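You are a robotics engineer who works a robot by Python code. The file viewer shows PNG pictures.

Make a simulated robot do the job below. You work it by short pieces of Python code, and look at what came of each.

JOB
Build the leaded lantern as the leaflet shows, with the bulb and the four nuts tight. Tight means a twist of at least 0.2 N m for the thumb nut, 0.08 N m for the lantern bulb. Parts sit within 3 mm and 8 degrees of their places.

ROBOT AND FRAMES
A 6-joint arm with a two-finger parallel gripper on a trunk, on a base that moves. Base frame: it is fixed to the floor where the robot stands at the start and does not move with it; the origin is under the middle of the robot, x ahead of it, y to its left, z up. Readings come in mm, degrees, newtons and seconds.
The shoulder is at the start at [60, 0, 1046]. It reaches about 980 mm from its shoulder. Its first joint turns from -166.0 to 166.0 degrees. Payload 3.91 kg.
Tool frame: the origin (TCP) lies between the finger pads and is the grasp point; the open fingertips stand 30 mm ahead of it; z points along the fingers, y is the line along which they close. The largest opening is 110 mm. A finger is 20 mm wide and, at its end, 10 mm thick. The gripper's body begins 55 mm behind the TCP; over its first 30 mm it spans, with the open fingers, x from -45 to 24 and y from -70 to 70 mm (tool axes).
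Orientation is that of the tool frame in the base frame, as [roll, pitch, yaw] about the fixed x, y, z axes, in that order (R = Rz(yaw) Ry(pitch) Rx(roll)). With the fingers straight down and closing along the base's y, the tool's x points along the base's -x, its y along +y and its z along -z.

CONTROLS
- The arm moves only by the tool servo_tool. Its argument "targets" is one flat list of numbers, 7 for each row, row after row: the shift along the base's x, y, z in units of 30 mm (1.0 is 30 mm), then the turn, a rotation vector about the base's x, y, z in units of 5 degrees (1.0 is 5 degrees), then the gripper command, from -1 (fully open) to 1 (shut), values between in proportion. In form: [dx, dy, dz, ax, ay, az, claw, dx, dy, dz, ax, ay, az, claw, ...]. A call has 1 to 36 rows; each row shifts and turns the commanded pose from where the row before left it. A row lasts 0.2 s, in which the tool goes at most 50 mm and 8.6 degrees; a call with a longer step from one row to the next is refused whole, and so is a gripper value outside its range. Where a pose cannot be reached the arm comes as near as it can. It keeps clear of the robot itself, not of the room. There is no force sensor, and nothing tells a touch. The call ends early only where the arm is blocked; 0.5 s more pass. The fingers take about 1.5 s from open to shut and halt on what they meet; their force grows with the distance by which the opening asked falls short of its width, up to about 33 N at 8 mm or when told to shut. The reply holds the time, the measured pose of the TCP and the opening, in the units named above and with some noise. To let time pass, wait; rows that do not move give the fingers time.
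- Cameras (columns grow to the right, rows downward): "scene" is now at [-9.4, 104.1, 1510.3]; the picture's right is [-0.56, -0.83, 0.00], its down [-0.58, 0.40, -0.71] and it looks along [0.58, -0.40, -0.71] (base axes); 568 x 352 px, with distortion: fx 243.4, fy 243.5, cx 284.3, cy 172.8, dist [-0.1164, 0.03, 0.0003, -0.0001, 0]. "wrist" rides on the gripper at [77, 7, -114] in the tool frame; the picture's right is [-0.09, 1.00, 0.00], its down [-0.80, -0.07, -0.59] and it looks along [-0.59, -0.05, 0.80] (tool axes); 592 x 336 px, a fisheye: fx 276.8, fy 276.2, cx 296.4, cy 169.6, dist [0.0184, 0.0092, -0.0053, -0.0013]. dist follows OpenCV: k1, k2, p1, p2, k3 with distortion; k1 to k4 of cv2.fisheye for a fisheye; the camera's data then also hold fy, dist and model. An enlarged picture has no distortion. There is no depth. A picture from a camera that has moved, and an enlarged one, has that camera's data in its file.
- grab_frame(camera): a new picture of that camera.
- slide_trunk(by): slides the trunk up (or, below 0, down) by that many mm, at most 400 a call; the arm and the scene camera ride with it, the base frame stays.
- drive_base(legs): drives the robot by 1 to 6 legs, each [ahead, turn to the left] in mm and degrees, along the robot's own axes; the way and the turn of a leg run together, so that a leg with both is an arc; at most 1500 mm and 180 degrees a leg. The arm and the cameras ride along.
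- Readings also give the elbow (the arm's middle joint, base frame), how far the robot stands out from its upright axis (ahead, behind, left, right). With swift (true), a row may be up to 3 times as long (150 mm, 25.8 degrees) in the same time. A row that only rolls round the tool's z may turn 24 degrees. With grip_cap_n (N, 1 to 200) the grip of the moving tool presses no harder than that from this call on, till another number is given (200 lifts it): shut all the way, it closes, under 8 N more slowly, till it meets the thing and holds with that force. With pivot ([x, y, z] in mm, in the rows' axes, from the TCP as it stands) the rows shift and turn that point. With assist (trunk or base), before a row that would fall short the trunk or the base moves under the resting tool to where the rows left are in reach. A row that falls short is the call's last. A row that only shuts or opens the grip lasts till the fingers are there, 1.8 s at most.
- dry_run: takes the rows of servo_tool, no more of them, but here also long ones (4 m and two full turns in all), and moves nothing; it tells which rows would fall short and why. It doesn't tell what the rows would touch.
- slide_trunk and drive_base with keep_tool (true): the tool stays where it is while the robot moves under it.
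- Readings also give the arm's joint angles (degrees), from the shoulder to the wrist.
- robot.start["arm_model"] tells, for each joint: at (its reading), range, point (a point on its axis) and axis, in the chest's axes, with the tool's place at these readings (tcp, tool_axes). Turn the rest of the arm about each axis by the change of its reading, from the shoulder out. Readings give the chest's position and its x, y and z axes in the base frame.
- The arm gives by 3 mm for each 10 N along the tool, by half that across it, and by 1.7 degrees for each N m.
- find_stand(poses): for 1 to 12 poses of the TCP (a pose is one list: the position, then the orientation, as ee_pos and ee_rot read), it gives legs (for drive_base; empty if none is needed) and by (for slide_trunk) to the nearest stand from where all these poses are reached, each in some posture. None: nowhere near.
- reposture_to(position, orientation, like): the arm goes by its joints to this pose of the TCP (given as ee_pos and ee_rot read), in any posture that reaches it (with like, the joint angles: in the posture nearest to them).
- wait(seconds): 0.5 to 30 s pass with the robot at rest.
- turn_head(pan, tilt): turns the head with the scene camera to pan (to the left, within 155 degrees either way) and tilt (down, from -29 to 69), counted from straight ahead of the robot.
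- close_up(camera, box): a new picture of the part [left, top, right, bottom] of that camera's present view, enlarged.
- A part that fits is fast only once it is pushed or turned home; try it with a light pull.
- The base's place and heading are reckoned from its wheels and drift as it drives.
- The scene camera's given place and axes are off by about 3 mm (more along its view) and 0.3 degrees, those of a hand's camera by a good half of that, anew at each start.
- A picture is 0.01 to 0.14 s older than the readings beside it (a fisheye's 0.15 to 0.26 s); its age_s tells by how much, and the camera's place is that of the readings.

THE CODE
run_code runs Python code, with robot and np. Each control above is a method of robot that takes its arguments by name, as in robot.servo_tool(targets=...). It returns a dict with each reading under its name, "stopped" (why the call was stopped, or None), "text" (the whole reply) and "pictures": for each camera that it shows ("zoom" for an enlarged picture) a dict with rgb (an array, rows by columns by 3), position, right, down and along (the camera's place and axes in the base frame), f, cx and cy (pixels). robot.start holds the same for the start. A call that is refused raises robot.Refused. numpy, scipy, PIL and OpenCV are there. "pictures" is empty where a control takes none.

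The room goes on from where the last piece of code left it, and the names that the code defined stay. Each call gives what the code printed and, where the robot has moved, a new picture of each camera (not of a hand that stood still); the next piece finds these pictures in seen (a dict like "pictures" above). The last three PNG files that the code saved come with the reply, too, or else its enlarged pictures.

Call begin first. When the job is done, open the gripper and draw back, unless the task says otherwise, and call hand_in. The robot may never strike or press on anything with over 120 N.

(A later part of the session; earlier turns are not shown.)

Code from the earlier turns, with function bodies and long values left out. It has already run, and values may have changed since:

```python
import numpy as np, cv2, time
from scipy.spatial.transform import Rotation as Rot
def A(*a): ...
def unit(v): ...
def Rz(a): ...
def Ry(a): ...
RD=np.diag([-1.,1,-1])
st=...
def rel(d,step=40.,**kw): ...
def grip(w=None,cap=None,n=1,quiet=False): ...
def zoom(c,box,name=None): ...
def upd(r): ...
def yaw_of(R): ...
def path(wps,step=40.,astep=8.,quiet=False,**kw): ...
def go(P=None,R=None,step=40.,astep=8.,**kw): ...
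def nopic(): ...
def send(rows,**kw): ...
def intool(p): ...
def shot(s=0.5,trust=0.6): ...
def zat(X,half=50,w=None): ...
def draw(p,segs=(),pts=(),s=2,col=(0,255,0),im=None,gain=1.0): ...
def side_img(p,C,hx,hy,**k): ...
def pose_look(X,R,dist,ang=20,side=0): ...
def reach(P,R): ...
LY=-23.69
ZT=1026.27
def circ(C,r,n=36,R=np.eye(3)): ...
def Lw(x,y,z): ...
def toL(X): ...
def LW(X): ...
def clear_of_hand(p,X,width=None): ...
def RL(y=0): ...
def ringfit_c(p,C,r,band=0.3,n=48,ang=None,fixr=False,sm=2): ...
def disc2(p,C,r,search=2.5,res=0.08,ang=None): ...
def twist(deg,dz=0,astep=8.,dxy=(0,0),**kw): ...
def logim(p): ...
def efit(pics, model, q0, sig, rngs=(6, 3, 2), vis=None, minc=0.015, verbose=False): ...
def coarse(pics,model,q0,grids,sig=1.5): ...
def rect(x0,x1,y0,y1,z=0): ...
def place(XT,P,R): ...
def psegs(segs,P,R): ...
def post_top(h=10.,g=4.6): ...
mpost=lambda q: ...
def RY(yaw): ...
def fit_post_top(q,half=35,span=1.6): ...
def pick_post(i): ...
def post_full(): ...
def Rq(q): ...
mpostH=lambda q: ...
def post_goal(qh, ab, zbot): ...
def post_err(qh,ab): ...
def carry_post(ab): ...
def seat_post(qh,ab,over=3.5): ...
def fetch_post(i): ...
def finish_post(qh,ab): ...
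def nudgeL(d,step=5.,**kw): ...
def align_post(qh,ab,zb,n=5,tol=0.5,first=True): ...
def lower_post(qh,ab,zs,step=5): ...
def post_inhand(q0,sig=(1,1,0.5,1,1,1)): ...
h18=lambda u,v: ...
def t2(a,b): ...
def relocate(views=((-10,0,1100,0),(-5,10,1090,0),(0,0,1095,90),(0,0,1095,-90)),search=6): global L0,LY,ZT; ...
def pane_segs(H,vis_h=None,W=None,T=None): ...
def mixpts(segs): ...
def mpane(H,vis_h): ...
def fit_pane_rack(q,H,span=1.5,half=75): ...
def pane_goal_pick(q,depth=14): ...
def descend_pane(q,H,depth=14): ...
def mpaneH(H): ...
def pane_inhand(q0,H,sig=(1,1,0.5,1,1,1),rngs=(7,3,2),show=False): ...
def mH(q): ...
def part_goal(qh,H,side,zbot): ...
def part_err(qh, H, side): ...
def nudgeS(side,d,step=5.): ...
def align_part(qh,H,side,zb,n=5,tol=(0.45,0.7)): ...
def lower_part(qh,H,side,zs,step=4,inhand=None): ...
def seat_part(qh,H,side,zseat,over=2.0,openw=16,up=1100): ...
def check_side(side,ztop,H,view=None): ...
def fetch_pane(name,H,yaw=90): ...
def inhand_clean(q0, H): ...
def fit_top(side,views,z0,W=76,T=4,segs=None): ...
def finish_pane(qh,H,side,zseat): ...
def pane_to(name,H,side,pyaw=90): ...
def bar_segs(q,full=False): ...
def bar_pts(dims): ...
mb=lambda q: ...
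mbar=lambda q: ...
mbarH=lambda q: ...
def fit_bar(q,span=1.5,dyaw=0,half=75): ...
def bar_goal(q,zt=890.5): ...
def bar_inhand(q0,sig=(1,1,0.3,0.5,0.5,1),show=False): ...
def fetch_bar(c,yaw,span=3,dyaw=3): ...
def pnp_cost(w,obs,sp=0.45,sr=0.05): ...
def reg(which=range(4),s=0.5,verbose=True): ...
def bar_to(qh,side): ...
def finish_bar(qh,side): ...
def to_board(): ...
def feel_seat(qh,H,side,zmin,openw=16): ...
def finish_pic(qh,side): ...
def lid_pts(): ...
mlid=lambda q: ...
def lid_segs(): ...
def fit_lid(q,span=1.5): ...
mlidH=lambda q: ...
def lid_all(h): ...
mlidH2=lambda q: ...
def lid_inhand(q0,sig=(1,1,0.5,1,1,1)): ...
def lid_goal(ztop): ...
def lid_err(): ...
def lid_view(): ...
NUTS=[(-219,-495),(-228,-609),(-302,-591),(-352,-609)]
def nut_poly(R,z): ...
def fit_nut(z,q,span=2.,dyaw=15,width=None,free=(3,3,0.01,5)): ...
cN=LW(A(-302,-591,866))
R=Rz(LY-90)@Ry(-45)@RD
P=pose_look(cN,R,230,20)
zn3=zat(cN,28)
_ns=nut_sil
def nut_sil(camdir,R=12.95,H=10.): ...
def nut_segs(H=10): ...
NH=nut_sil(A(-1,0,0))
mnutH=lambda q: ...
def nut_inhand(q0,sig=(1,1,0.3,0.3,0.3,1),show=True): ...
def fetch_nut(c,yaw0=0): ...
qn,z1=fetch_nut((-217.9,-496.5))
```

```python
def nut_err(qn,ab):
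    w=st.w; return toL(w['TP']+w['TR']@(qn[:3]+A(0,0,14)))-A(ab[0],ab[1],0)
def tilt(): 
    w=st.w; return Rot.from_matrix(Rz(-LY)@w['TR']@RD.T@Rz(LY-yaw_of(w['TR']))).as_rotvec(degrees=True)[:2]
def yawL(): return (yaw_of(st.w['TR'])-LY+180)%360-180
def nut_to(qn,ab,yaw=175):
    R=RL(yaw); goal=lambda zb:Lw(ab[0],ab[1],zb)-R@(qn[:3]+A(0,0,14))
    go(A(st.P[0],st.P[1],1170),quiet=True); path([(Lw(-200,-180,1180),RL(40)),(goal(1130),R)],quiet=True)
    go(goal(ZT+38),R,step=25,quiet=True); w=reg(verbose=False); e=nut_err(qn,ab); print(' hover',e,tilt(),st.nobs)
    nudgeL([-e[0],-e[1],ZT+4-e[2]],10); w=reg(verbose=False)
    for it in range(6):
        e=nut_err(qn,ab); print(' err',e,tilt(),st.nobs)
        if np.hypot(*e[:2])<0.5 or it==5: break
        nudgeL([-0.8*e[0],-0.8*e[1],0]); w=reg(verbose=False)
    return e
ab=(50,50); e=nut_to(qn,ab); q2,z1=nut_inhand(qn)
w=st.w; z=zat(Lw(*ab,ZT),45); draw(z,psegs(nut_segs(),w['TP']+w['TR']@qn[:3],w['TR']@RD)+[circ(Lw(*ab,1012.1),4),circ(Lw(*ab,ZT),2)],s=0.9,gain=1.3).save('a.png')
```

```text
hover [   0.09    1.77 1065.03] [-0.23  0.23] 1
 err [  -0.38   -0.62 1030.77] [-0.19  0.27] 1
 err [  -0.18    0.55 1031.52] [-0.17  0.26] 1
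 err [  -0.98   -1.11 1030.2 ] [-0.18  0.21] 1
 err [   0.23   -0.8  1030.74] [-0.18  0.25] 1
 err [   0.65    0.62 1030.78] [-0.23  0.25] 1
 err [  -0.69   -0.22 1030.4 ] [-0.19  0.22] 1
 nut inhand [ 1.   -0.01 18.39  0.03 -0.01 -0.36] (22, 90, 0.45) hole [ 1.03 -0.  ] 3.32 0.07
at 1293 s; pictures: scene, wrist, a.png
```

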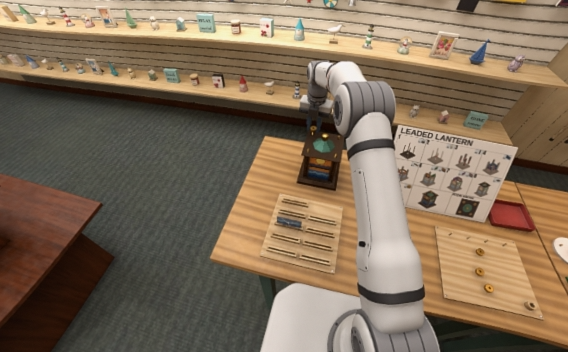

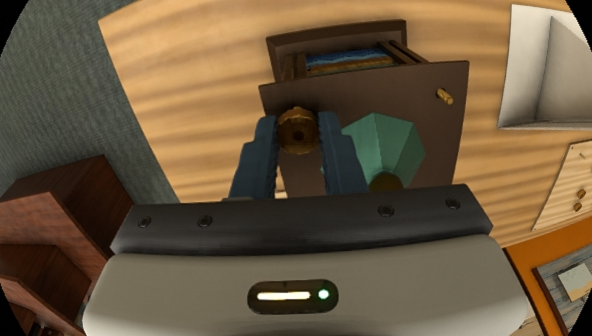

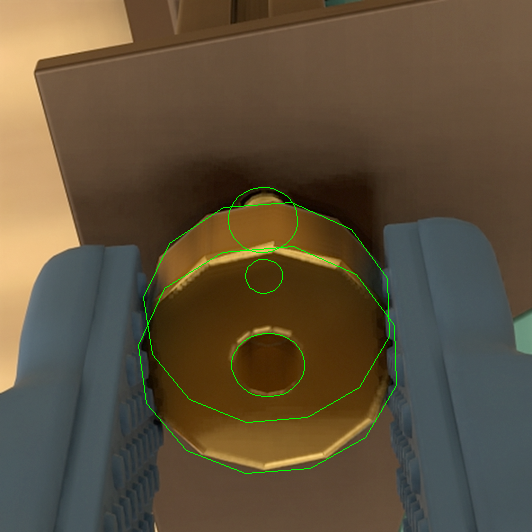

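```python
print(st.r['gripper_width'])
q3,info=fit_nut(zat(st.w['TP']+A(0,0,-20),38),np.r_[st.w['TP']+st.w['TR']@qn[:3],yaw_of(st.w['TR'])],span=1.2,width=10); print((q3[:3]-st.w['TP'])@st.w['TR'],q3[3]-yaw_of(st.w['TR']),info)
draw(z1,s=1.3,gain=1.5).save('a.png')
```

```text
23.5
[ 0.96  0.57 18.33] 5.673812452827207 (13, 72, 0.44)
at 1293 s; pictures: a.png
```

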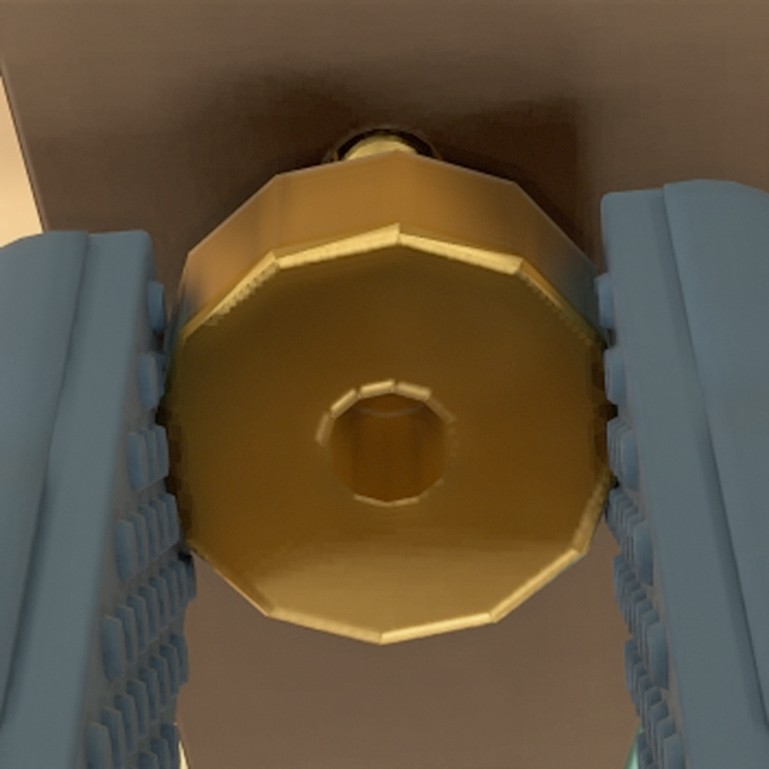

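```python
def nut_hole(qn):
    z=intool(zoom('wrist',[262,95,334,167])); C,rad,e,sc=disc2(z,qn[:3],3.35,search=1.5); return C[:2],round(rad,2),round(e,2)
qn[0]=1.0; qn[1]=0
def nut_down(qn,ab,steps=8,dz=-2.0):
    e=nut_err(qn,ab); zc=e[2]
    for k in range(steps):
        nudgeL([-0.4*e[0],-0.4*e[1],dz],3); zc+=dz; w=reg(verbose=False); e=nut_err(qn,ab); print(' cmd',round(zc,1),e,tilt(),st.nobs,nut_hole(qn),st.r['gripper_width'])
        if e[2]-zc>1.6: break
    return e,zc
e,zc=nut_down(qn,ab)
draw(zat(Lw(*ab,ZT),45),s=0.9,gain=1.3).save('a.png')
```

```text
cmd 1028.4 [  -0.34    0.11 1029.  ] [-0.18  0.24] 1 (array([ 1.04, -0.  ]), np.float64(3.3), np.float64(0.06)) 23.5
 cmd 1026.4 [  -0.3    -0.09 1027.21] [-0.17  0.2 ] 1 (array([ 1.06, -0.  ]), np.float64(3.32), np.float64(0.07)) 23.5
 cmd 1024.4 [   0.03   -0.01 1024.65] [-0.18  0.17] 1 (array([ 1.04, -0.01]), np.float64(3.3), np.float64(0.06)) 23.5
 cmd 1022.4 [  -0.14    0.02 1022.62] [-0.2   0.23] 1 (array([1.06, 0.02]), np.float64(3.32), np.float64(0.06)) 23.5
 cmd 1020.4 [   0.25    0.11 1020.48] [-0.19  0.25] 1 (array([1.04, 0.02]), np.float64(3.29), np.float64(0.05)) 23.5
 cmd 1018.4 [   0.22    0.12 1018.8 ] [-0.16  0.11] 1 (array([1.02, 0.03]), np.float64(3.29), np.float64(0.05)) 23.5
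 cmd 1016.4 [   0.31   -0.07 1017.03] [-0.23  0.23] 2 (array([1.18, 0.03]), np.float64(3.29), np.float64(0.04)) 23.2
 cmd 1014.4 [   0.32   -0.06 1017.02] [-0.23  0.14] 2 (array([1.15, 0.05]), np.float64(3.28), np.float64(0.04)) 23.2
at 1302 s; pictures: scene, wrist, a.png
```

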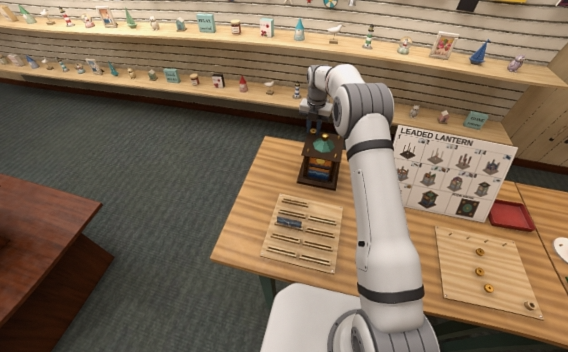

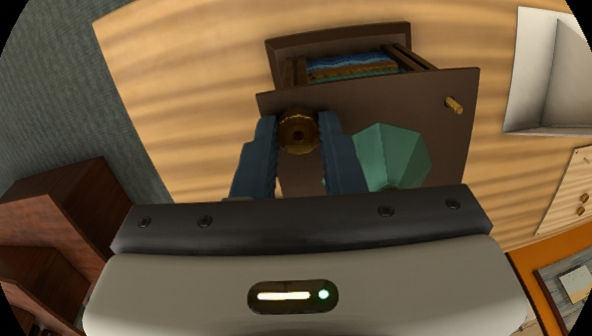

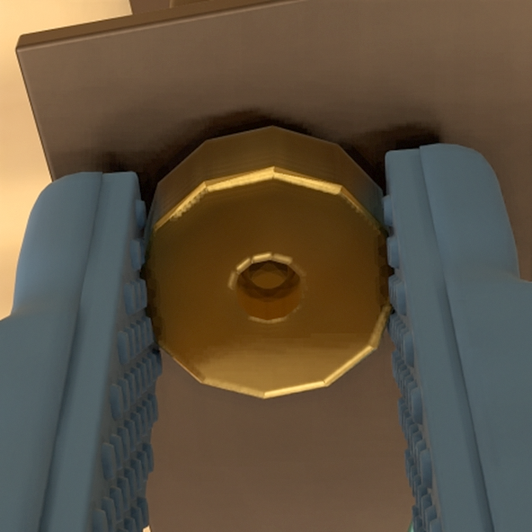

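```python
def piv(qn): return [float(x) for x in st.R@A(qn[0],qn[1],0)]
def ntwist(deg,dz,qn,dxy=(0,0)):
    p0=A(*piv(qn)); twist(deg,dz,dxy=Rz(LY)[:2,:2]@np.asarray(dxy,float),pivot=[float(x) for x in p0]); st.P=st.P+p0-A(*piv(qn))
qn[0]=1.1
for k in range(3):
    ntwist(-100,-0.3,qn,-0.3*e[:2]); zc-=0.3; w=reg(verbose=False); e=nut_err(qn,ab); print(' cmd',round(zc,1),round(yawL(),2),e,tilt(),st.nobs,nut_hole(qn),st.r['gripper_width'])
draw(zat(Lw(*ab,ZT),45),s=0.9,gain=1.3).save('a.png')
```

```text
cmd 1014.1 74.93 [  -0.14   -0.52 1016.8 ] [-0.1   0.13] 2 (array([ 1.1 , -0.04]), np.float64(3.36), np.float64(0.09)) 23.2
 cmd 1013.8 -24.99 [  -0.48    0.21 1016.57] [0.05 0.02] 2 (array([1.16, 0.02]), np.float64(3.3), np.float64(0.08)) 23.2
 cmd 1013.5 -125.02 [   0.26    0.42 1016.14] [0.04 0.01] 1 (array([1.13, 0.04]), np.float64(3.29), np.float64(0.03)) 23.2
at 1312 s; pictures: scene, wrist, a.png
```

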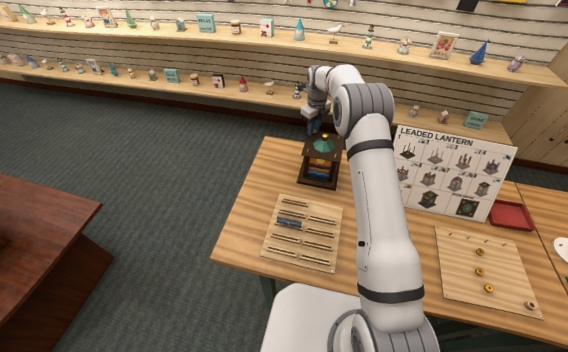

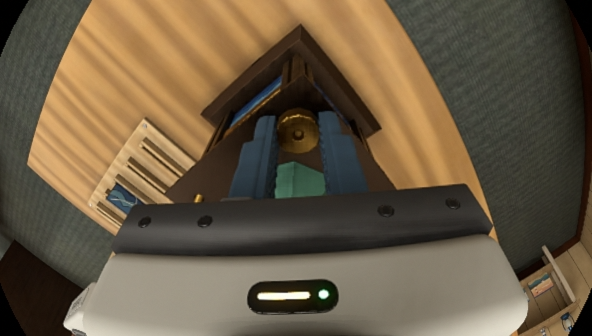

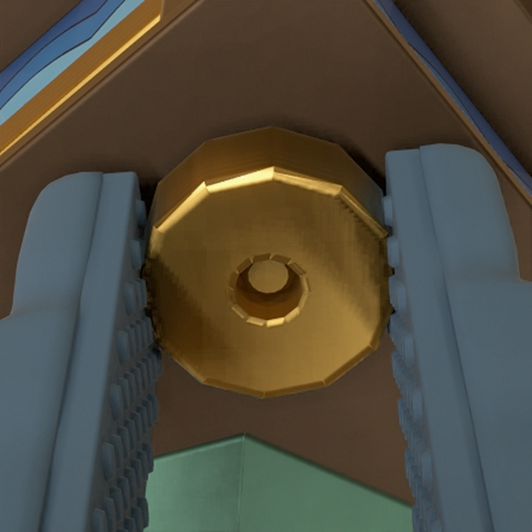

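```python
def nut_meas(ab,zb,width=None,ph=None):
    # nut on rod ab: bottom height and phase of its flats (L frame, mod 30)
    w=st.w; C=Lw(ab[0],ab[1],zb+14); z=zat(C+A(0,0,-3),36); d=z['position']-C; d[2]=0; d=unit(d); best=None
    vis=lambda p,X:np.abs(((X-C)@w['TR'])[:,1])<(12.5 if st.r['gripper_width']>28 else 9.8)
    for p0 in (np.arange(0,30,2.5) if ph is None else [ph]):
        X,T=nut_sil(d@Rz(LY+p0)); k=vis(z,X@Rz(LY+p0).T+C); XT=(X[k],T[k]); m=lambda q:place(XT,Lw(ab[0],ab[1],q[0]+14)+q[2]*np.cross(d,A(0,0,1)),Rz(LY+q[1]))
        qq,sc=coarse([z],m,[zb,p0,0],{0:np.arange(-1.8,1.81,0.3),2:[-0.3,0,0.3]},2)
        if best is None or sc>best[0]: best=(sc,qq,XT)
    XT=best[2]; m=lambda q:place(XT,Lw(ab[0],ab[1],q[0]+14)+q[2]*np.cross(d,A(0,0,1)),Rz(LY+q[1]))
    q,info=efit([z],m,best[1],[2,5,0.5],rngs=(4,3,2)); return round(q[0],2),round(q[1]%30,1),info,z
def rewind(ab,zb,lift=0.,yaw=175):
    if lift: rel([0,0,lift],quiet=True)
    grip(33,quiet=True); w=reg(verbose=False)
    d=(yaw-yawL())%360; twist(d,0,astep=20); w=reg(verbose=False); st.R=w['TR']
    zb,ph,info,_=nut_meas(ab,zb)
    tgt=Lw(ab[0],ab[1],max(zb+32.8,1045.3))
    for it in range(3):
        e=w['TP']-tgt
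        if np.hypot(*e[:2])<0.55 and abs(e[2])<0.7: break
        go(st.P-0.85*e,st.R,step=5,quiet=True); w=reg(verbose=False)
    print('nut bottom',zb,'phase',ph,info,'hand err',(w['TP']-tgt)@Rz(LY),'yaw',round(yawL(),1),tilt(),st.nobs)
    return zb,ph
def stroke(ab,zb,cap=20,parts=(150,150)):
    grip(None,cap=cap,n=2,quiet=True); w=reg(verbose=False); o=(Lw(ab[0],ab[1],0)-w['TP']*A(1,1,0))@w['TR']; o=A(np.clip(o[0],-0.8,0.8),0,0)
    for dg in parts:
        ntwist(-dg,-dg/360.,o); w=reg(verbose=False); e=toL(w['TP']+w['TR']@o)-A(ab[0],ab[1],0); print('   yaw',round(yawL(),1),e,tilt(),st.nobs,st.r['gripper_width'])
zb,ph=rewind(ab,1016.1,lift=2.3)
for k in range(2):
    stroke(ab,zb); zb,ph=rewind(ab,zb-0.83)
nopic()
```

```text
nut bottom 1015.27 phase 3.2 (44, 72, 0.2) hand err [0.08 0.25 0.32] yaw 174.7 [-0.19  0.12] 1
   yaw 24.7 [   0.09    0.01 1047.93] [ 0.16 -0.33] 2 25.0
   yaw -125.2 [   0.01    0.16 1047.96] [-0.24  0.01] 1 24.9
nut bottom 1014.48 phase 2.6 (84, 90, 0.35) hand err [-0.28 -0.12  0.55] yaw 174.9 [0.03 0.18] 1
   yaw 24.9 [  -0.34   -0.29 1047.2 ] [0.16 0.17] 2 23.3
   yaw -125.1 [   0.52    0.62 1047.45] [-0.01  0.13] 1 23.3
nut bottom 1013.55 phase 18.0 (73, 90, 0.33) hand err [-0.1   0.03  0.69] yaw 175.1 [0.07 0.15] 2
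at 1355 s; pictures: scene, wrist, none.png
```

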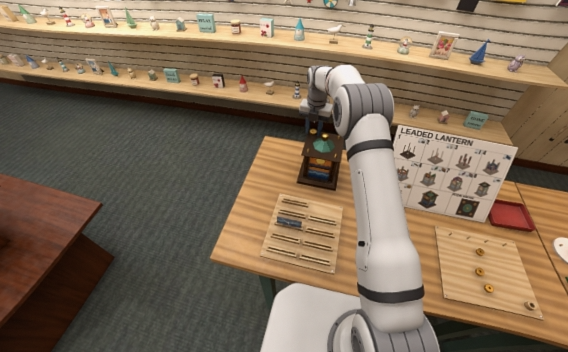

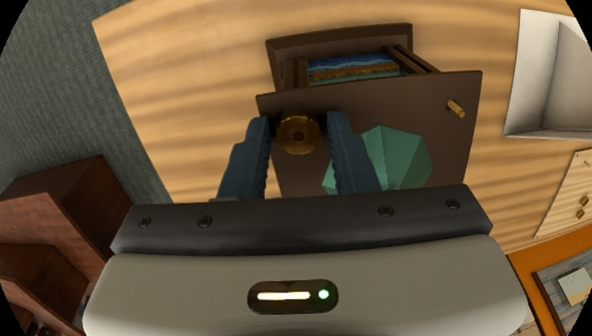

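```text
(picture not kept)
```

```python
def stroke2(ab,zb,cap=22,n=6,dg=50):
    grip(None,cap=cap,n=2,quiet=True); w=reg(verbose=False); o=(Lw(ab[0],ab[1],0)-w['TP']*A(1,1,0))@w['TR']; o=A(np.clip(o[0],-0.8,0.8),0,0)
    z_,ph,info,_=nut_meas(ab,zb); y0=yawL(); still=0
    for k in range(n):
        ntwist(-dg,-dg/360. if still==0 else 0,o); w=reg(verbose=False); e=toL(w['TP']+w['TR']@o)-A(ab[0],ab[1],0); z_,p,info,_=nut_meas(ab,zb); mv=(p-ph+15)%30-15; ph=p
        lag=(mv+dg+15)%30-15
        print('   hand lag',round((yawL()-y0+dg*(k+1)+180)%360-180,2),e,st.nobs,st.r['gripper_width'],'nut z',z_,'ph',p,'moved',round(mv,1),'lag',round(lag,1),info[2])
        if abs(mv)<2.5: still+=1
        if still>=2: return True
    return False
for k in range(3):
    done=stroke2(ab,zb); 
    if done: break
    zb,ph=rewind(ab,zb-0.7)
nopic()
```

```text
hand lag 0.02 [  -0.06    0.04 1046.49] 2 24.8 nut z 1013.44 ph 27.6 moved 9.5 lag -0.5 0.15
   hand lag 0.16 [   0.02    0.07 1046.31] 2 24.8 nut z 1013.33 ph 7.7 moved 10.1 lag 0.1 0.16
   hand lag 0.22 [   0.09    0.04 1046.24] 2 24.8 nut z 1013.26 ph 17.8 moved 10.1 lag 0.1 0.26
   hand lag 0.27 [  -0.     -0.04 1046.24] 2 24.8 nut z 1013.15 ph 28.4 moved 10.6 lag 0.6 0.47
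   hand lag -0.02 [   0.04   -0.07 1045.96] 2 24.8 nut z 1012.81 ph 8.0 moved 9.6 lag -0.4 0.4
   hand lag -0.05 [   0.13    0.15 1046.15] 1 24.8 nut z 1012.62 ph 17.4 moved 9.4 lag -0.6 0.24
nut bottom 1012.9 phase 17.1 (58, 90, 0.23) hand err [-0.36  0.02 -0.56] yaw 175.2 [0.06 0.23] 1
   hand lag -0.21 [  -0.17    0.21 1044.38] 2 25.0 nut z 1012.65 ph 27.0 moved 8.7 lag -1.3 0.15
   hand lag 0.24 [  -0.27   -0.66 1044.43] 2 23.2 nut z 1012.52 ph 22.9 moved -4.1 lag -14.1 0.18
   hand lag 0.35 [  -0.73   -0.3  1044.45] 2 23.2 nut z 1012.44 ph 3.0 moved 10.1 lag 0.1 0.25
   hand lag -0.15 [  -0.57    0.32 1044.17] 2 23.2 nut z 1012.3 ph 12.4 moved 9.4 lag -0.6 0.35
   hand lag 0.09 [  -0.11    0.68 1044.11] 2 23.2 nut z 1012.06 ph 23.1 moved 10.7 lag 0.7 0.39
   hand lag -0.05 [   0.27    0.5  1044.12] 1 23.3 nut z 1012.06 ph 3.6 moved 10.5 lag 0.5 0.35
nut bottom 1012.04 phase 3.9 (68, 72, 0.29) hand err [-0.32 -0.35  0.22] yaw 174.5 [-0.21  0.21] 2
   hand lag 0.08 [   0.41   -0.7  1044.88] 2 23.7 nut z 1012.01 ph 13.1 moved 9.4 lag -0.6 0.14
   hand lag 0.25 [  -0.2    -0.7  1044.82] 2 23.2 nut z 1011.9 ph 24.6 moved 11.5 lag 1.5 0.22
   hand lag 0.27 [  -0.43   -0.22 1044.98] 2 24.9 nut z 1011.95 ph 21.9 moved -2.7 lag -12.7 0.38
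   hand lag 0.33 [   0.63   -0.34 1044.83] 2 25.2 nut z 1011.99 ph 20.9 moved -1.0 lag -11.0 0.32
   hand lag 0.03 [   0.27   -1.02 1045.33] 2 25.0 nut z 1011.77 ph 20.6 moved -0.3 lag -10.3 0.39
at 1411 s; pictures: scene, wrist, none.png
```

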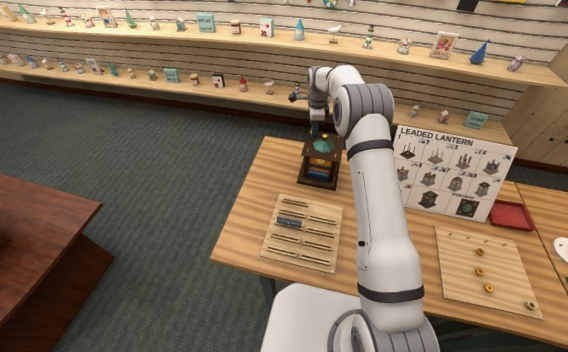

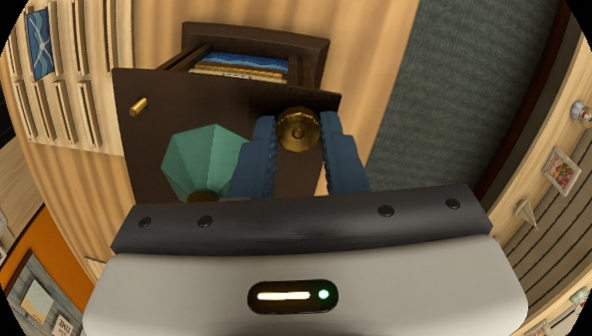

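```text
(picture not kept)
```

```python
grip(33,quiet=True); w=reg(verbose=False); print(nut_meas(ab,1011.9)[:3],yawL())
twist(-90-yawL(),0); w=reg(verbose=False); st.R=w['TR']
grip(None,cap=8,n=3,quiet=True); w=reg(verbose=False); z0=w['TP'][2]; print(st.nobs,st.r['gripper_width'])
r=upd(robot.servo_tool(targets=[0,0,1.75/30,0,0,0,1]*4)); st.P=st.P+A(0,0,7); w=reg(verbose=False); print('moved',w['TP'][2]-z0,'of 7',st.nobs)
grip(34,quiet=True); w=reg(verbose=False); print('released',w['TP'][2]-z0,nut_meas(ab,1011.9)[:3])
rel([0,0,70],step=15,quiet=True); grip(90,quiet=True); go(Lw(0,0,1125),RL(0),quiet=True); w=reg()
draw(zat(Lw(0,0,1015),90),s=1,gain=1.3).save('a.png')
```

```text
(np.float64(1011.82), np.float64(19.9), (68, 90, 0.39)) -75.22187619191054
2 23.9
moved 5.99262132893341 of 7 2
released 7.819370889352285 (np.float64(1011.72), np.float64(20.3), (79, 88, 0.36))
 pnp 4 of 4 [-0.09 -0.62  0.09 -0.02 -0.01  0.01] 2.5
at 1424 s; pictures: scene, wrist, a.png
```

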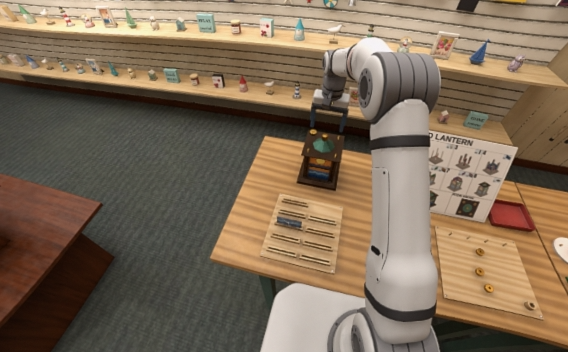

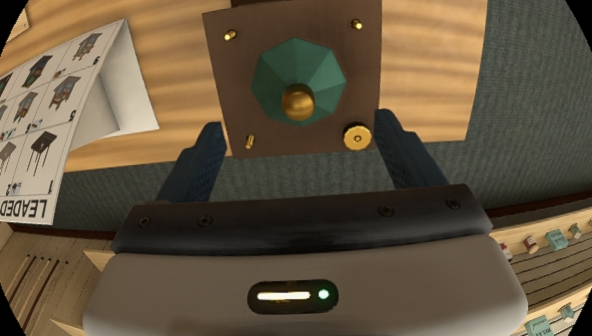

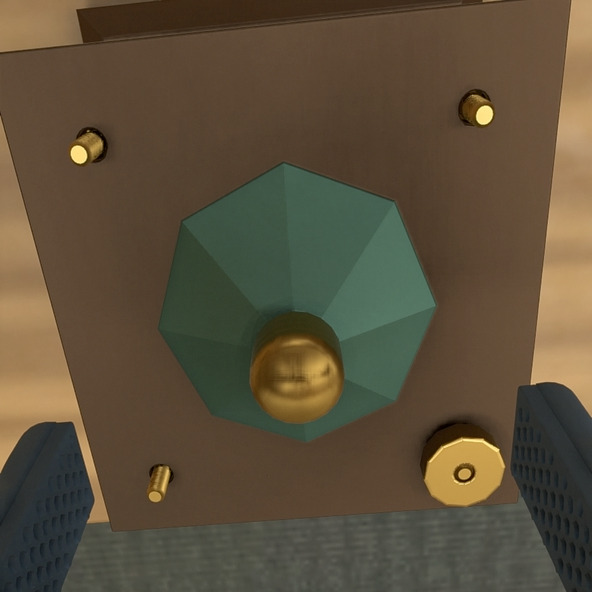

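```python
def slide_test(ab,cap,yaw=0):
    grip(34,quiet=True); go(Lw(ab[0],ab[1],1075),RL(yaw),step=20,quiet=True); w=reg(verbose=False)
    go(Lw(ab[0],ab[1],1050),st.R,step=8,quiet=True); w=reg(verbose=False); go(Lw(ab[0],ab[1],1050),st.R,step=8,quiet=True)
    grip(None,cap=cap,n=3,quiet=True); w=reg(verbose=False); z0=w['TP'][2]; print('start',toL(w['TP']),st.r['gripper_width']); c=0
    for k in range(8):
        rel([0,0,-2.2],step=3,quiet=True) if c>-4 else send([[0,0,-2.2/30,0,0,0,1]]); c-=2.2; w=reg(verbose=False); m=w['TP'][2]-z0; print('  cmd',round(c,1),'moved',round(m,2),'lag',round(m-c,2),st.nobs)
        if m<-2.8: break
    send([[0,0,(m-c)/2/30,0,0,0,1]]*2); w=reg(verbose=False); print('back',round(w['TP'][2]-z0,2)); grip(34,quiet=True); w=reg(verbose=False); print('open',round(w['TP'][2]-z0,2))
slide_test(ab,22); nopic()
```

```text
start [  50.07   50.08 1049.2 ] 23.5
  cmd -2.2 moved -0.0 lag 2.2 2
  cmd -4.4 moved -0.02 lag 4.38 2
  cmd -6.6 moved -0.06 lag 6.54 2
  cmd -8.8 moved -0.36 lag 8.44 2
  cmd -11.0 moved -1.65 lag 9.35 2
  cmd -13.2 moved -6.77 lag 6.43 2
back -6.78
open -6.99
at 1443 s; pictures: scene, wrist, none.png
```

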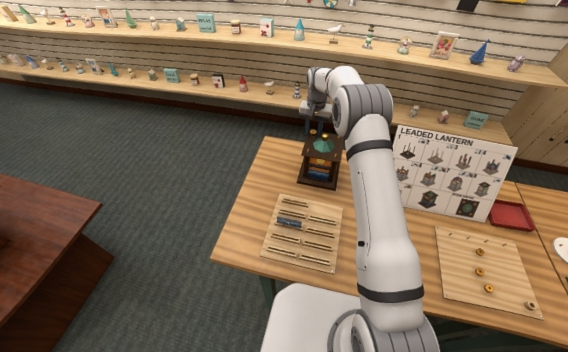

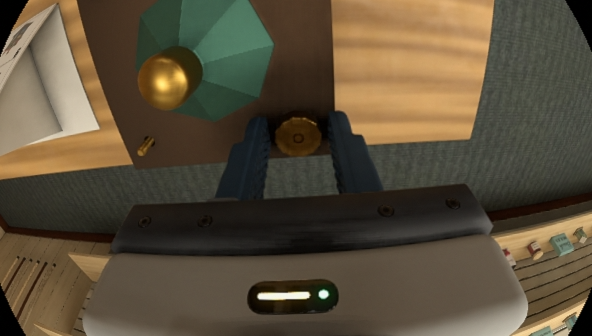

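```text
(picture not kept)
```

```python
rel([0,0,3.3],quiet=True)
def final_tight(ab,cap=28,n=3,dg=22):
    w=reg(verbose=False); z_,p0,info,_=nut_meas(ab,1011.9)
    grip(None,cap=cap,n=2,quiet=True); w=reg(verbose=False); o=(Lw(ab[0],ab[1],0)-w['TP']*A(1,1,0))@w['TR']; o=A(np.clip(o[0],-0.8,0.8),0,0); out=[]
    for k in range(n):
        ntwist(-dg,0,o,); w=reg(verbose=False); z_,p,info,_=nut_meas(ab,1011.9); out.append((float(p),st.r['gripper_width']))
    grip(33,quiet=True); w=reg(verbose=False); z_,p,info,_=nut_meas(ab,1011.9); print('TIGHT',ab,'phase',p0,'->',out,p,'z',z_,'hand',toL(w['TP']))
final_tight(ab)
rel([0,0,70],step=15,quiet=True)
def to_nuts(): go(A(st.P[0],st.P[1],1170),quiet=True); path([(Lw(-200,-180,1180),RL(0)),(Lw(-290,-560,1150),RL(0))],quiet=True)
to_nuts(); qn,z1=fetch_nut(NUTS[1])
ab=(-50,-50); e=nut_to(qn,ab); print(nut_hole(qn),st.r['gripper_width'])
w=st.w; z=zat(Lw(*ab,ZT),45); draw(z,[circ(w['TP']+w['TR']@qn[:3],3.4),circ(Lw(*ab,1012.1),4)],s=0.8,gain=1.3).save('a.png')
```

```text
TIGHT (50, 50) phase 21.7 -> [(3.5, 23.7), (13.7, 23.6), (12.9, 24.6)] 12.9 z 1011.8 hand [  51.11   50.92 1045.07]
nut [-226.42 -608.94  872.  ] 7.9 (85, 90, 0.21)
 in tool [-0.2  -0.8  21.16] (78, 90, 0.34) dyaw -0.77
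 in tool [ 0.23  0.65 19.47] (64, 90, 0.24) dyaw -0.84
width 23.8
 nut inhand [ 0.63  0.05 19.54 -0.02  0.02  0.3 ] (26, 90, 0.44) hole [0.66 0.4 ] 3.69 0.15
 hover [  -0.07    1.5  1064.77] [0.09 0.2 ] 1
 err [  -0.71    0.53 1028.57] [0.02 0.13] 2
 err [   0.8    -0.18 1028.33] [0.03 0.16] 2
 err [  -0.35    0.63 1029.05] [0.04 0.15] 2
 err [  -0.75   -0.58 1028.64] [0.   0.15] 2
 err [   0.78   -0.17 1028.83] [0.02 0.16] 2
 err [   0.75   -0.16 1028.86] [0.02 0.16] 2
(array([ 0.72, -0.04]), np.float64(3.31), np.float64(0.05)) 23.3
at 1485 s; pictures: scene, wrist, a.png
```

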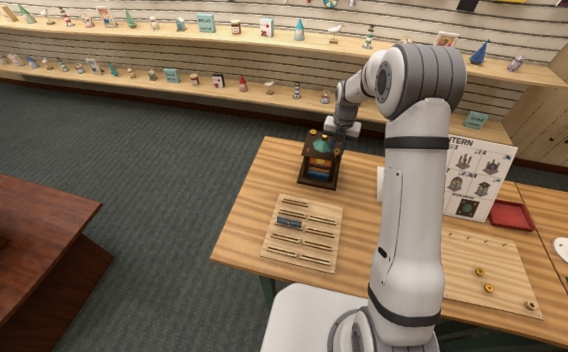

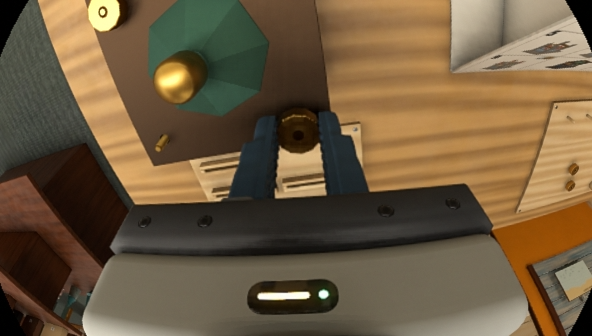

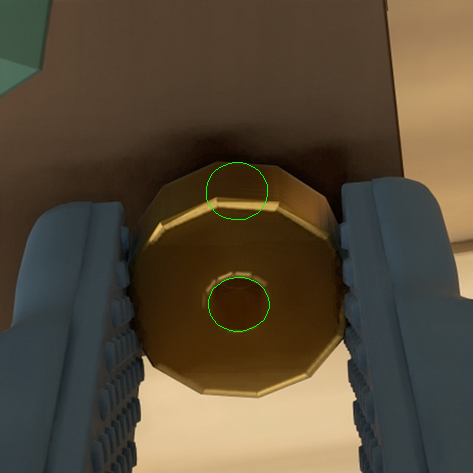

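```python
def start_nut(qn,ab):
    qn=qn.copy(); hxy,rad,er=nut_hole(qn)
    if er<0.1 and abs(rad-3.3)<0.12: qn[:2]=hxy
    e,zc=nut_down(qn,ab,steps=10); assert e[2]<1019.5,'stopped high'
    hxy,rad,er=nut_hole(qn)
    if er<0.1 and abs(rad-3.3)<0.12: qn[:2]=hxy
    for k in range(3):
        ntwist(-100,-0.28,qn,-0.3*e[:2]); zc-=0.28; w=reg(verbose=False); e=nut_err(qn,ab); print(' cmd',round(zc,1),round(yawL(),2),e,st.nobs,st.r['gripper_width'])
    return rewind(ab,1015.4,lift=max(0,e[2]-zc-0.3))
def nut_down(qn,ab,steps=8,dz=-2.0):
    e=nut_err(qn,ab); zc=e[2]
    for k in range(steps):
        nudgeL([-0.4*e[0],-0.4*e[1],dz],3); zc+=dz; w=reg(verbose=False); e=nut_err(qn,ab); print(' cmd',round(zc,1),e,st.nobs,st.r['gripper_width'])
        if e[2]-zc>1.9: break
    return e,zc
zb,ph=start_nut(qn,ab); nopic()
```

```text
cmd 1026.9 [  -0.36   -0.1  1027.11] 2 23.3
 cmd 1024.9 [  -0.17   -0.04 1024.72] 2 23.3
 cmd 1022.9 [  -0.      0.05 1023.22] 2 23.3
 cmd 1020.9 [   0.17    0.11 1020.79] 2 23.3
 cmd 1018.9 [   0.41    0.13 1018.45] 2 23.3
 cmd 1016.9 [   0.06    0.03 1016.77] 3 23.4
 cmd 1014.9 [   0.06    0.04 1016.78] 2 23.4
 cmd 1014.6 75.0 [  -0.13   -0.4  1016.46] 2 23.4
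 cmd 1014.3 -24.79 [  -0.36    0.15 1016.16] 2 23.4
 cmd 1014.0 -125.26 [   0.23    0.36 1015.83] 2 23.4
nut bottom 1015.15 phase 16.6 (71, 90, 0.18) hand err [ 0.08  0.36 -0.28] yaw 174.8 [-0.22  0.06] 2
at 1509 s; pictures: scene, wrist, none.png
```

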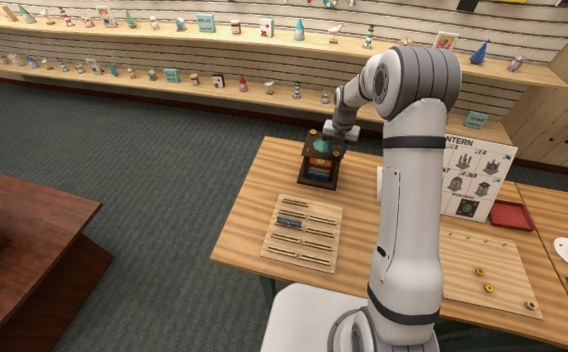

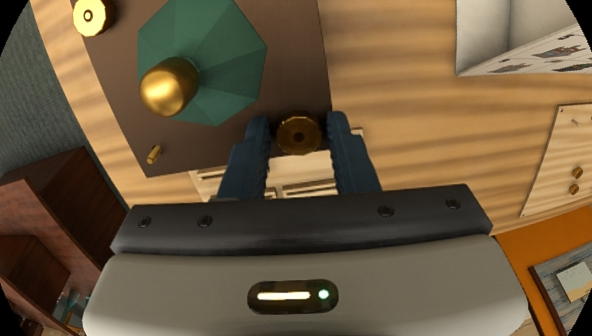

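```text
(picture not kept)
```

```python
def run_down(ab,zb):
    while zb>1013.0:
        z0=zb; stroke(ab,zb); zb,ph=rewind(ab,zb-0.83); assert zb<z0-0.35,'no progress'
    for k in range(3):
        if stroke2(ab,zb,cap=28): break
        zb,ph=rewind(ab,max(zb-0.7,1011.9))
    else: raise Exception('not seated')
    grip(33,quiet=True); w=reg(verbose=False); print('DONE',ab,nut_meas(ab,1011.9)[:3]); rel([0,0,70],step=15,quiet=True)
run_down(ab,zb); nopic()
```

```text
yaw 24.7 [  -0.02   -0.03 1047.19] [0.   0.07] 1 24.7
   yaw -125.0 [  -0.09   -0.14 1046.67] [0.01 0.01] 2 24.6
nut bottom 1014.56 phase 15.9 (89, 90, 0.24) hand err [-0.42 -0.11  0.36] yaw 174.9 [-0.29 -0.05] 2
   yaw 25.0 [   0.31    0.05 1046.23] [-0.01  0.24] 1 25.0
   yaw -125.0 [   0.03    0.06 1046.4 ] [ 0.13 -0.11] 2 24.9
nut bottom 1013.6 phase 17.4 (86, 90, 0.34) hand err [-0.2   0.36 -0.61] yaw 175.1 [-0.18 -0.04] 3
   yaw 25.1 [   0.09   -0.08 1044.96] [0.2  0.07] 1 23.7
   yaw -124.8 [   0.12   -0.11 1044.54] [-0.08  0.07] 1 23.7
nut bottom 1012.75 phase 17.5 (87, 90, 0.29) hand err [-0.38  0.    0.52] yaw 175.1 [-0.23  0.03] 2
   hand lag -0.17 [   0.08    0.06 1045.75] 3 24.8 nut z 1012.6 ph 27.6 moved 9.6 lag -0.4 0.22
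   hand lag 0.04 [   0.11    0.19 1045.41] 2 24.8 nut z 1012.39 ph 6.4 moved 8.8 lag -1.2 0.4
   hand lag 0.08 [   0.1    -0.02 1045.48] 1 24.8 nut z 1012.37 ph 17.3 moved 10.9 lag 0.9 0.15
   hand lag 0.03 [  -0.02    0.03 1045.49] 2 24.8 nut z 1012.23 ph 27.7 moved 10.4 lag 0.4 0.32
   hand lag 0.18 [  -0.14   -0.01 1045.62] 3 24.8 nut z 1011.95 ph 8.4 moved 10.7 lag 0.7 0.43
   hand lag -0.31 [   0.01    0.42 1047.73] 2 23.2 nut z 1012.24 ph 15.4 moved 7.0 lag -3.0 0.15
nut bottom 1012.23 phase 15.3 (85, 88, 0.37) hand err [0.5  0.39 0.04] yaw 174.9 [-0.17 -0.05] 2
   hand lag -0.07 [   0.49   -0.57 1045.7 ] 3 23.6 nut z 1012.08 ph 25.4 moved 9.5 lag -0.5 0.2
   hand lag 0.02 [  -0.02   -0.43 1045.69] 2 23.6 nut z 1012.01 ph 9.3 moved 13.9 lag 3.9 0.3
   hand lag -0.2 [   0.04   -0.16 1045.83] 1 24.9 nut z 1011.96 ph 10.8 moved 1.5 lag -8.5 0.19
   hand lag -0.05 [   0.99   -0.52 1045.8 ] 2 24.8 nut z 1011.97 ph 9.7 moved -1.1 lag -11.1 0.43
DONE (-50, -50) (np.float64(1011.98), np.float64(10.1), (80, 90, 0.43))
at 1605 s; pictures: scene, wrist, none.png
```

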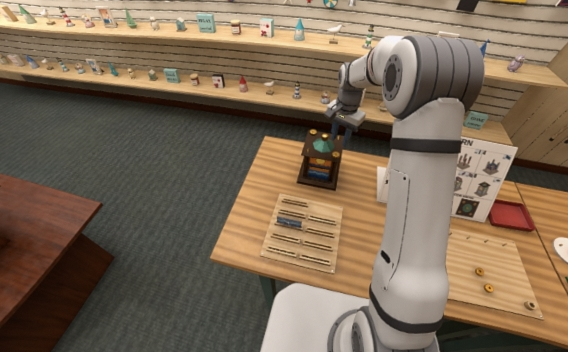

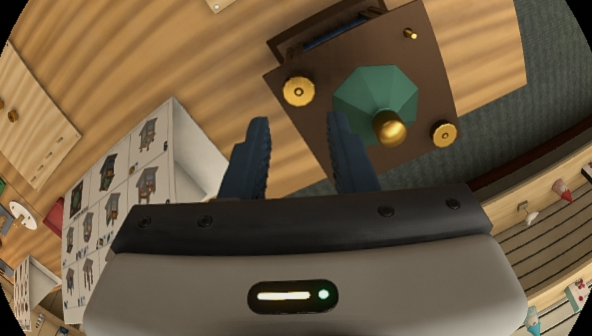

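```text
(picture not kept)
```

```python
to_nuts(); qn,z1=fetch_nut((-301,-591))
ab=(50,-50); e=nut_to(qn,ab); print(nut_hole(qn),st.r['gripper_width'])
w=st.w; z=zat(Lw(*ab,ZT),45); draw(z,[circ(w['TP']+w['TR']@qn[:3],3.4),circ(Lw(*ab,1012.1),4)],s=0.8,gain=1.3).save('a.png')
```

```text
nut [-300.41 -592.22  872.  ] 0.1 (81, 90, 0.42)
 in tool [-0.73  0.04 19.07] (83, 90, 0.36) dyaw 0.04
 in tool [ 0.48 -0.16 18.63] (82, 90, 0.26) dyaw -0.36
width 24.9
 nut inhand [ 0.51 -0.02 19.21 -0.03  0.15  0.73] (63, 90, 0.12) hole [0.25 0.32] 3.76 0.23
 hover [   0.31   -0.99 1064.95] [0.02 0.15] 2
 err [  -1.24    0.48 1029.04] [0.05 0.12] 1
 err [   0.23   -0.12 1028.07] [0.01 0.12] 1
(array([ 0.48, -0.03]), np.float64(3.32), np.float64(0.04)) 24.9
at 1632 s; pictures: scene, wrist, a.png
```

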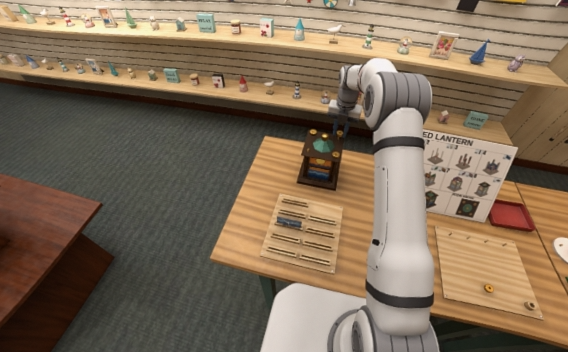

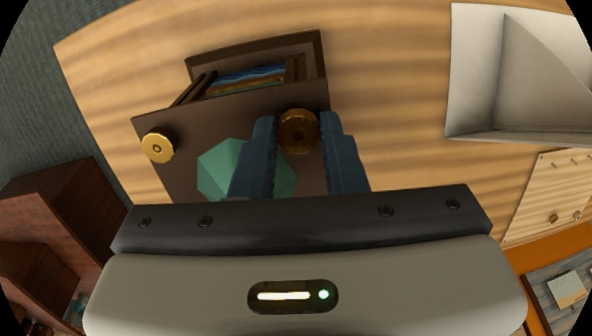

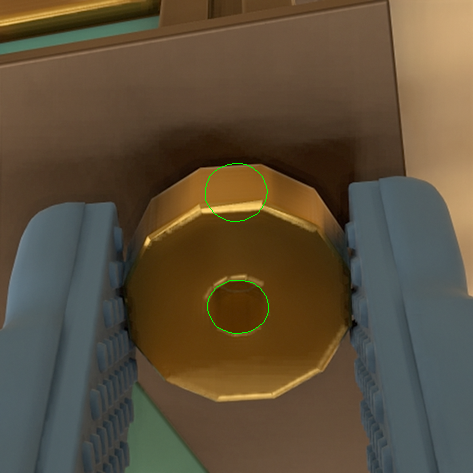

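```python
zb,ph=start_nut(qn,ab); run_down(ab,zb); nopic()
```

```text
cmd 1026.1 [  -0.29   -0.45 1027.34] 1 24.9
 cmd 1024.1 [   0.87   -0.15 1025.08] 1 24.9
 cmd 1022.1 [  -0.22   -0.03 1023.15] 1 24.9
 cmd 1020.1 [  -0.4    -0.73 1021.37] 1 24.9
 cmd 1018.1 [  -0.66    0.68 1018.78] 1 24.9
 cmd 1016.1 [   0.14    0.25 1017.08] 1 24.9
 cmd 1014.1 [  -0.13    0.04 1016.01] 2 24.8
 cmd 1013.8 75.01 [   0.06    0.07 1015.67] 2 24.8
 cmd 1013.5 -24.83 [   0.1    -0.1  1015.41] 2 24.8
 cmd 1013.2 -124.85 [  -0.02    0.04 1015.29] 2 24.8
nut bottom 1015.24 phase 24.4 (64, 90, 0.21) hand err [-0.05 -0.24 -0.36] yaw 175.1 [0.07 0.18] 1
   yaw 25.4 [   0.39    0.2  1047.96] [ 0.16 -0.56] 2 23.2
   yaw -124.9 [  -0.33   -0.6  1047.49] [-0.05  0.25] 2 23.2
nut bottom 1014.58 phase 2.4 (79, 90, 0.22) hand err [-0.4  -0.03  0.08] yaw 175.2 [-0.06  0.04] 2
   yaw 25.1 [   0.13   -0.02 1046.57] [0.04 0.15] 2 24.6
   yaw -125.0 [   0.09   -0.23 1046.88] [0.18 0.43] 2 24.8
nut bottom 1013.6 phase 30.0 (79, 90, 0.29) hand err [0.23 0.44 0.12] yaw 174.6 [0.02 0.31] 2
   yaw 24.8 [   0.04    0.04 1045.57] [-0.01 -0.18] 2 24.8
   yaw -124.9 [   0.15    0.12 1045.32] [-0.32  0.4 ] 2 24.8
nut bottom 1012.81 phase 0.9 (81, 90, 0.23) hand err [ 0.   -0.3  -0.08] yaw 174.6 [0.05 0.3 ] 2
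   hand lag -0.14 [   0.03   -0.08 1045.09] 1 23.2 nut z 1012.56 ph 12.6 moved 9.9 lag -0.1 0.19
   hand lag -0.19 [  -0.04   -0.07 1044.92] 2 23.2 nut z 1012.43 ph 22.6 moved 10.0 lag 0.0 0.24
   hand lag -0.05 [   0.01   -0.02 1044.67] 2 23.2 nut z 1012.35 ph 2.5 moved 9.9 lag -0.1 0.17
   hand lag 0.02 [  -0.02   -0.01 1044.55] 2 23.2 nut z 1012.26 ph 12.3 moved 9.8 lag -0.2 0.36
   hand lag -0.03 [  -0.02   -0.01 1044.35] 2 23.2 nut z 1012.18 ph 22.7 moved 10.4 lag 0.4 0.31
   hand lag -0.2 [  -0.      0.03 1044.38] 3 23.2 nut z 1012.12 ph 1.8 moved 9.1 lag -0.9 0.31
nut bottom 1012.03 phase 2.5 (82, 90, 0.18) hand err [ 0.2  -0.03 -0.35] yaw 175.0 [0.01 0.29] 2
   hand lag 0.32 [   0.53   -0.9  1046.3 ] 1 25.0 nut z 1011.87 ph 21.5 moved -11.0 lag 9.0 0.43
   hand lag 0.22 [  -0.24   -0.22 1045.72] 2 23.3 nut z 1011.83 ph 24.0 moved 2.5 lag -7.5 0.26
   hand lag 0.58 [  -0.16    0.04 1045.8 ] 2 23.4 nut z 1011.89 ph 5.2 moved 11.2 lag 1.2 0.31
   hand lag 0.18 [   0.62   -0.2  1046.13] 2 24.3 nut z 1011.9 ph 17.3 moved 12.1 lag 2.1 0.37
   hand lag 0.03 [   0.26   -0.25 1046.5 ] 2 23.7 nut z 1011.95 ph 16.3 moved -1.0 lag -11.0 0.37
   hand lag 0.21 [   0.13   -0.05 1046.06] 2 23.3 nut z 1011.96 ph 14.0 moved -2.3 lag -12.3 0.36
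DONE (50, -50) (np.float64(1011.95), np.float64(14.5), (79, 88, 0.44))
at 1754 s; pictures: scene, wrist, none.png
```

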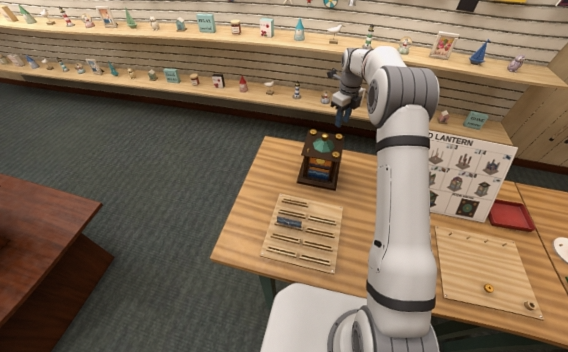

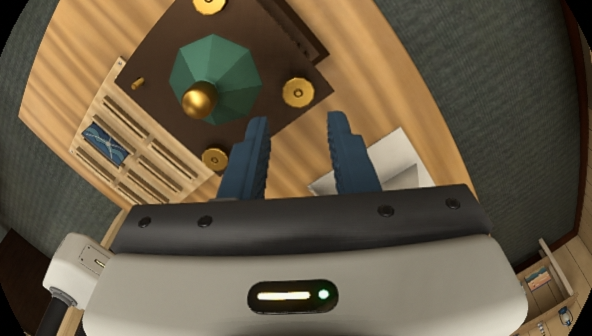

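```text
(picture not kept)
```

```python
to_nuts(); qn,z1=fetch_nut((-350.5,-609.5))
ab=(-50,50); e=nut_to(qn,ab); print(nut_hole(qn),st.r['gripper_width'])
w=st.w; z=zat(Lw(*ab,ZT),45); draw(z,[circ(w['TP']+w['TR']@qn[:3],3.4),circ(Lw(*ab,1012.1),4)],s=0.8,gain=1.3).save('a.png')
```

```text
nut [-351.04 -608.92  872.  ] 11.8 (69, 72, 0.26)
 in tool [-0.46  0.94 20.27] (86, 90, 0.22) dyaw -0.23
 in tool [-0.52 -0.09 19.33] (86, 90, 0.25) dyaw -0.16
 in tool [ 0.54 -0.01 20.09] (82, 90, 0.25) dyaw -0.26
 in tool [ 0.73 -0.05 19.21] (80, 90, 0.31) dyaw -0.73
width 23.4
 nut inhand [ 0.36 -0.04 19.14 -0.05 -0.    0.69] (27, 90, 0.53) hole [0.46 0.23] 3.63 0.13
 hover [  -0.99   -1.02 1062.44] [-0.14  0.15] 2
 err [  -0.18    0.5  1030.43] [-0.16  0.17] 1
 err [  -0.14    0.5  1030.54] [-0.16  0.16] 1
 err [   0.21   -0.49 1031.12] [-0.11  0.17] 1
 err [   0.23   -0.48 1031.11] [-0.11  0.17] 1
 err [   0.42    0.82 1031.04] [-0.13  0.12] 1
 err [  -0.2    -0.67 1030.67] [-0.16  0.18] 1
(array([ 0.27, -0.04]), np.float64(3.37), np.float64(0.07)) 23.4
at 1789 s; pictures: scene, wrist, a.png
```

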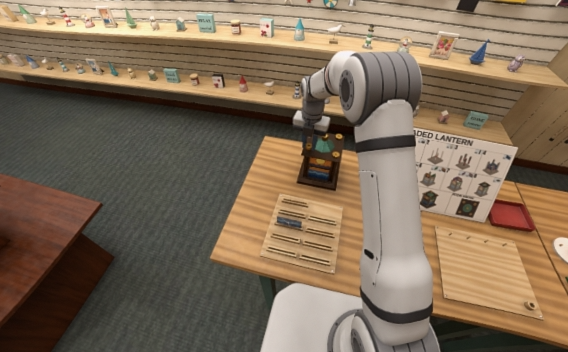

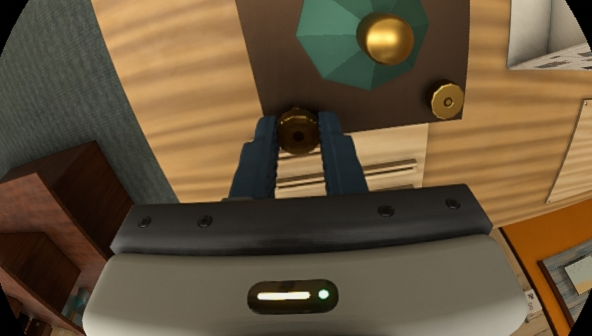

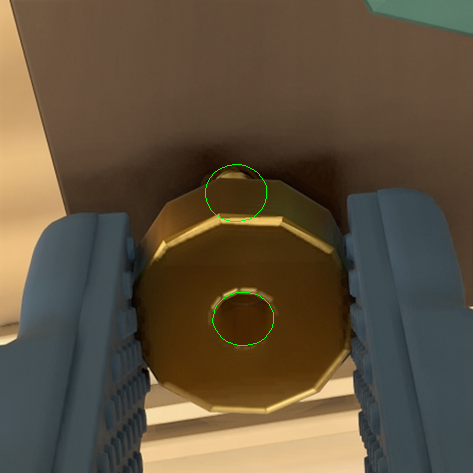

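```python
zb,ph=start_nut(qn,ab); run_down(ab,zb); nopic()
```

```text
cmd 1028.7 [  -0.15    0.57 1029.34] 1 23.4
 cmd 1026.7 [  -0.14    0.38 1026.4 ] 1 23.4
 cmd 1024.7 [  -0.01    0.5  1024.14] 1 23.4
 no tips used 1
 cmd 1022.7 [   1.12   -1.07 1022.1 ] 0 23.4
 cmd 1020.7 [  -0.46   -0.56 1020.49] 1 23.4
 cmd 1018.7 [  -0.39   -0.05 1019.34] 1 23.4
 cmd 1016.7 [  -0.2    -0.07 1017.78] 1 23.4
 cmd 1014.7 [  -0.25    0.08 1015.84] 2 23.2
 cmd 1012.7 [  -0.26    0.07 1015.81] 2 23.2
 cmd 1012.4 74.78 [   0.09    0.17 1015.41] 3 23.2
 cmd 1012.1 -25.13 [   0.04   -0.02 1015.4 ] 1 23.2
 cmd 1011.8 -125.37 [  -0.13   -0.13 1014.88] 3 23.2
nut bottom 1014.83 phase 17.2 (62, 90, 0.27) hand err [ 0.25  0.01 -0.06] yaw 175.1 [-0.36  0.3 ] 1
   yaw 25.4 [   0.1    -0.03 1047.73] [ 0.16 -0.12] 2 24.8
   yaw -124.7 [  -0.08   -0.01 1047.58] [-0.14 -0.05] 3 24.5
nut bottom 1014.09 phase 15.8 (65, 88, 0.17) hand err [ 0.14 -0.32 -0.1 ] yaw 174.8 [-0.24  0.24] 1
   yaw 24.8 [  -1.6    -0.74 1045.87] [-0.09 -0.01] 2 23.4
   yaw -125.0 [   0.89    1.32 1045.51] [ 0.18 -0.19] 3 23.4
nut bottom 1013.6 phase 2.9 (69, 90, 0.26) hand err [-0.25 -0.13  0.23] yaw 175.1 [-0.18  0.25] 2
   yaw 25.1 [   0.11   -0.09 1045.93] [ 0.35 -0.17] 2 25.2
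   yaw -124.7 [   0.03    0.01 1045.97] [-0.29  0.25] 3 25.2
nut bottom 1012.78 phase 0.8 (69, 90, 0.46) hand err [1.08 0.63 0.46] yaw 174.8 [-0.16  0.3 ] 1
   hand lag 0.2 [  -0.01    0.02 1045.3 ] 2 24.7 nut z 1012.68 ph 12.5 moved 11.1 lag 1.1 0.19
   hand lag 0.02 [   0.03    0.16 1045.08] 3 24.7 nut z 1012.5 ph 23.1 moved 10.6 lag 0.6 0.32
   hand lag 0.0 [   0.12    0.09 1044.92] 2 24.7 nut z 1012.42 ph 3.3 moved 10.2 lag 0.2 0.12
   hand lag 0.33 [  -1.38    0.73 1045.45] 1 23.2 nut z 1012.25 ph 27.6 moved -5.7 lag 14.3 0.36
   hand lag 0.2 [  -0.31    1.35 1044.88] 2 23.2 nut z 1012.0 ph 7.3 moved 9.7 lag -0.3 0.35
   hand lag 0.32 [   0.76    1.05 1044.86] 3 23.2 nut z 1012.14 ph 17.3 moved 10.0 lag 0.0 0.33
nut bottom 1012.07 phase 17.4 (75, 90, 0.28) hand err [ 0.46  0.28 -0.46] yaw 174.9 [-0.1  -0.01] 2
   hand lag 0.2 [   0.08    0.03 1044.38] 2 24.7 nut z 1011.99 ph 27.7 moved 10.2 lag 0.2 0.18
   hand lag 0.16 [   0.06   -0.06 1044.27] 3 23.4 nut z 1010.96 ph 8.8 moved 11.1 lag 1.1 0.38
   hand lag 0.4 [   0.2     0.03 1044.28] 2 23.5 nut z 1011.99 ph 20.4 moved 11.6 lag 1.6 0.25
   hand lag -0.0 [   0.67   -0.35 1044.19] 1 24.8 nut z 1011.84 ph 25.3 moved 4.9 lag -5.1 0.36
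   hand lag 0.03 [  -0.29    1.11 1044.12] 2 24.6 nut z 1011.75 ph 23.3 moved -2.0 lag -12.0 0.19
   hand lag 0.02 [   0.27    0.4  1043.83] 3 24.3 nut z 1011.99 ph 22.8 moved -0.5 lag -10.5 0.48
DONE (-50, 50) (np.float64(1012.0), np.float64(22.0), (83, 90, 0.43))
at 1916 s; pictures: scene, wrist, none.png
```

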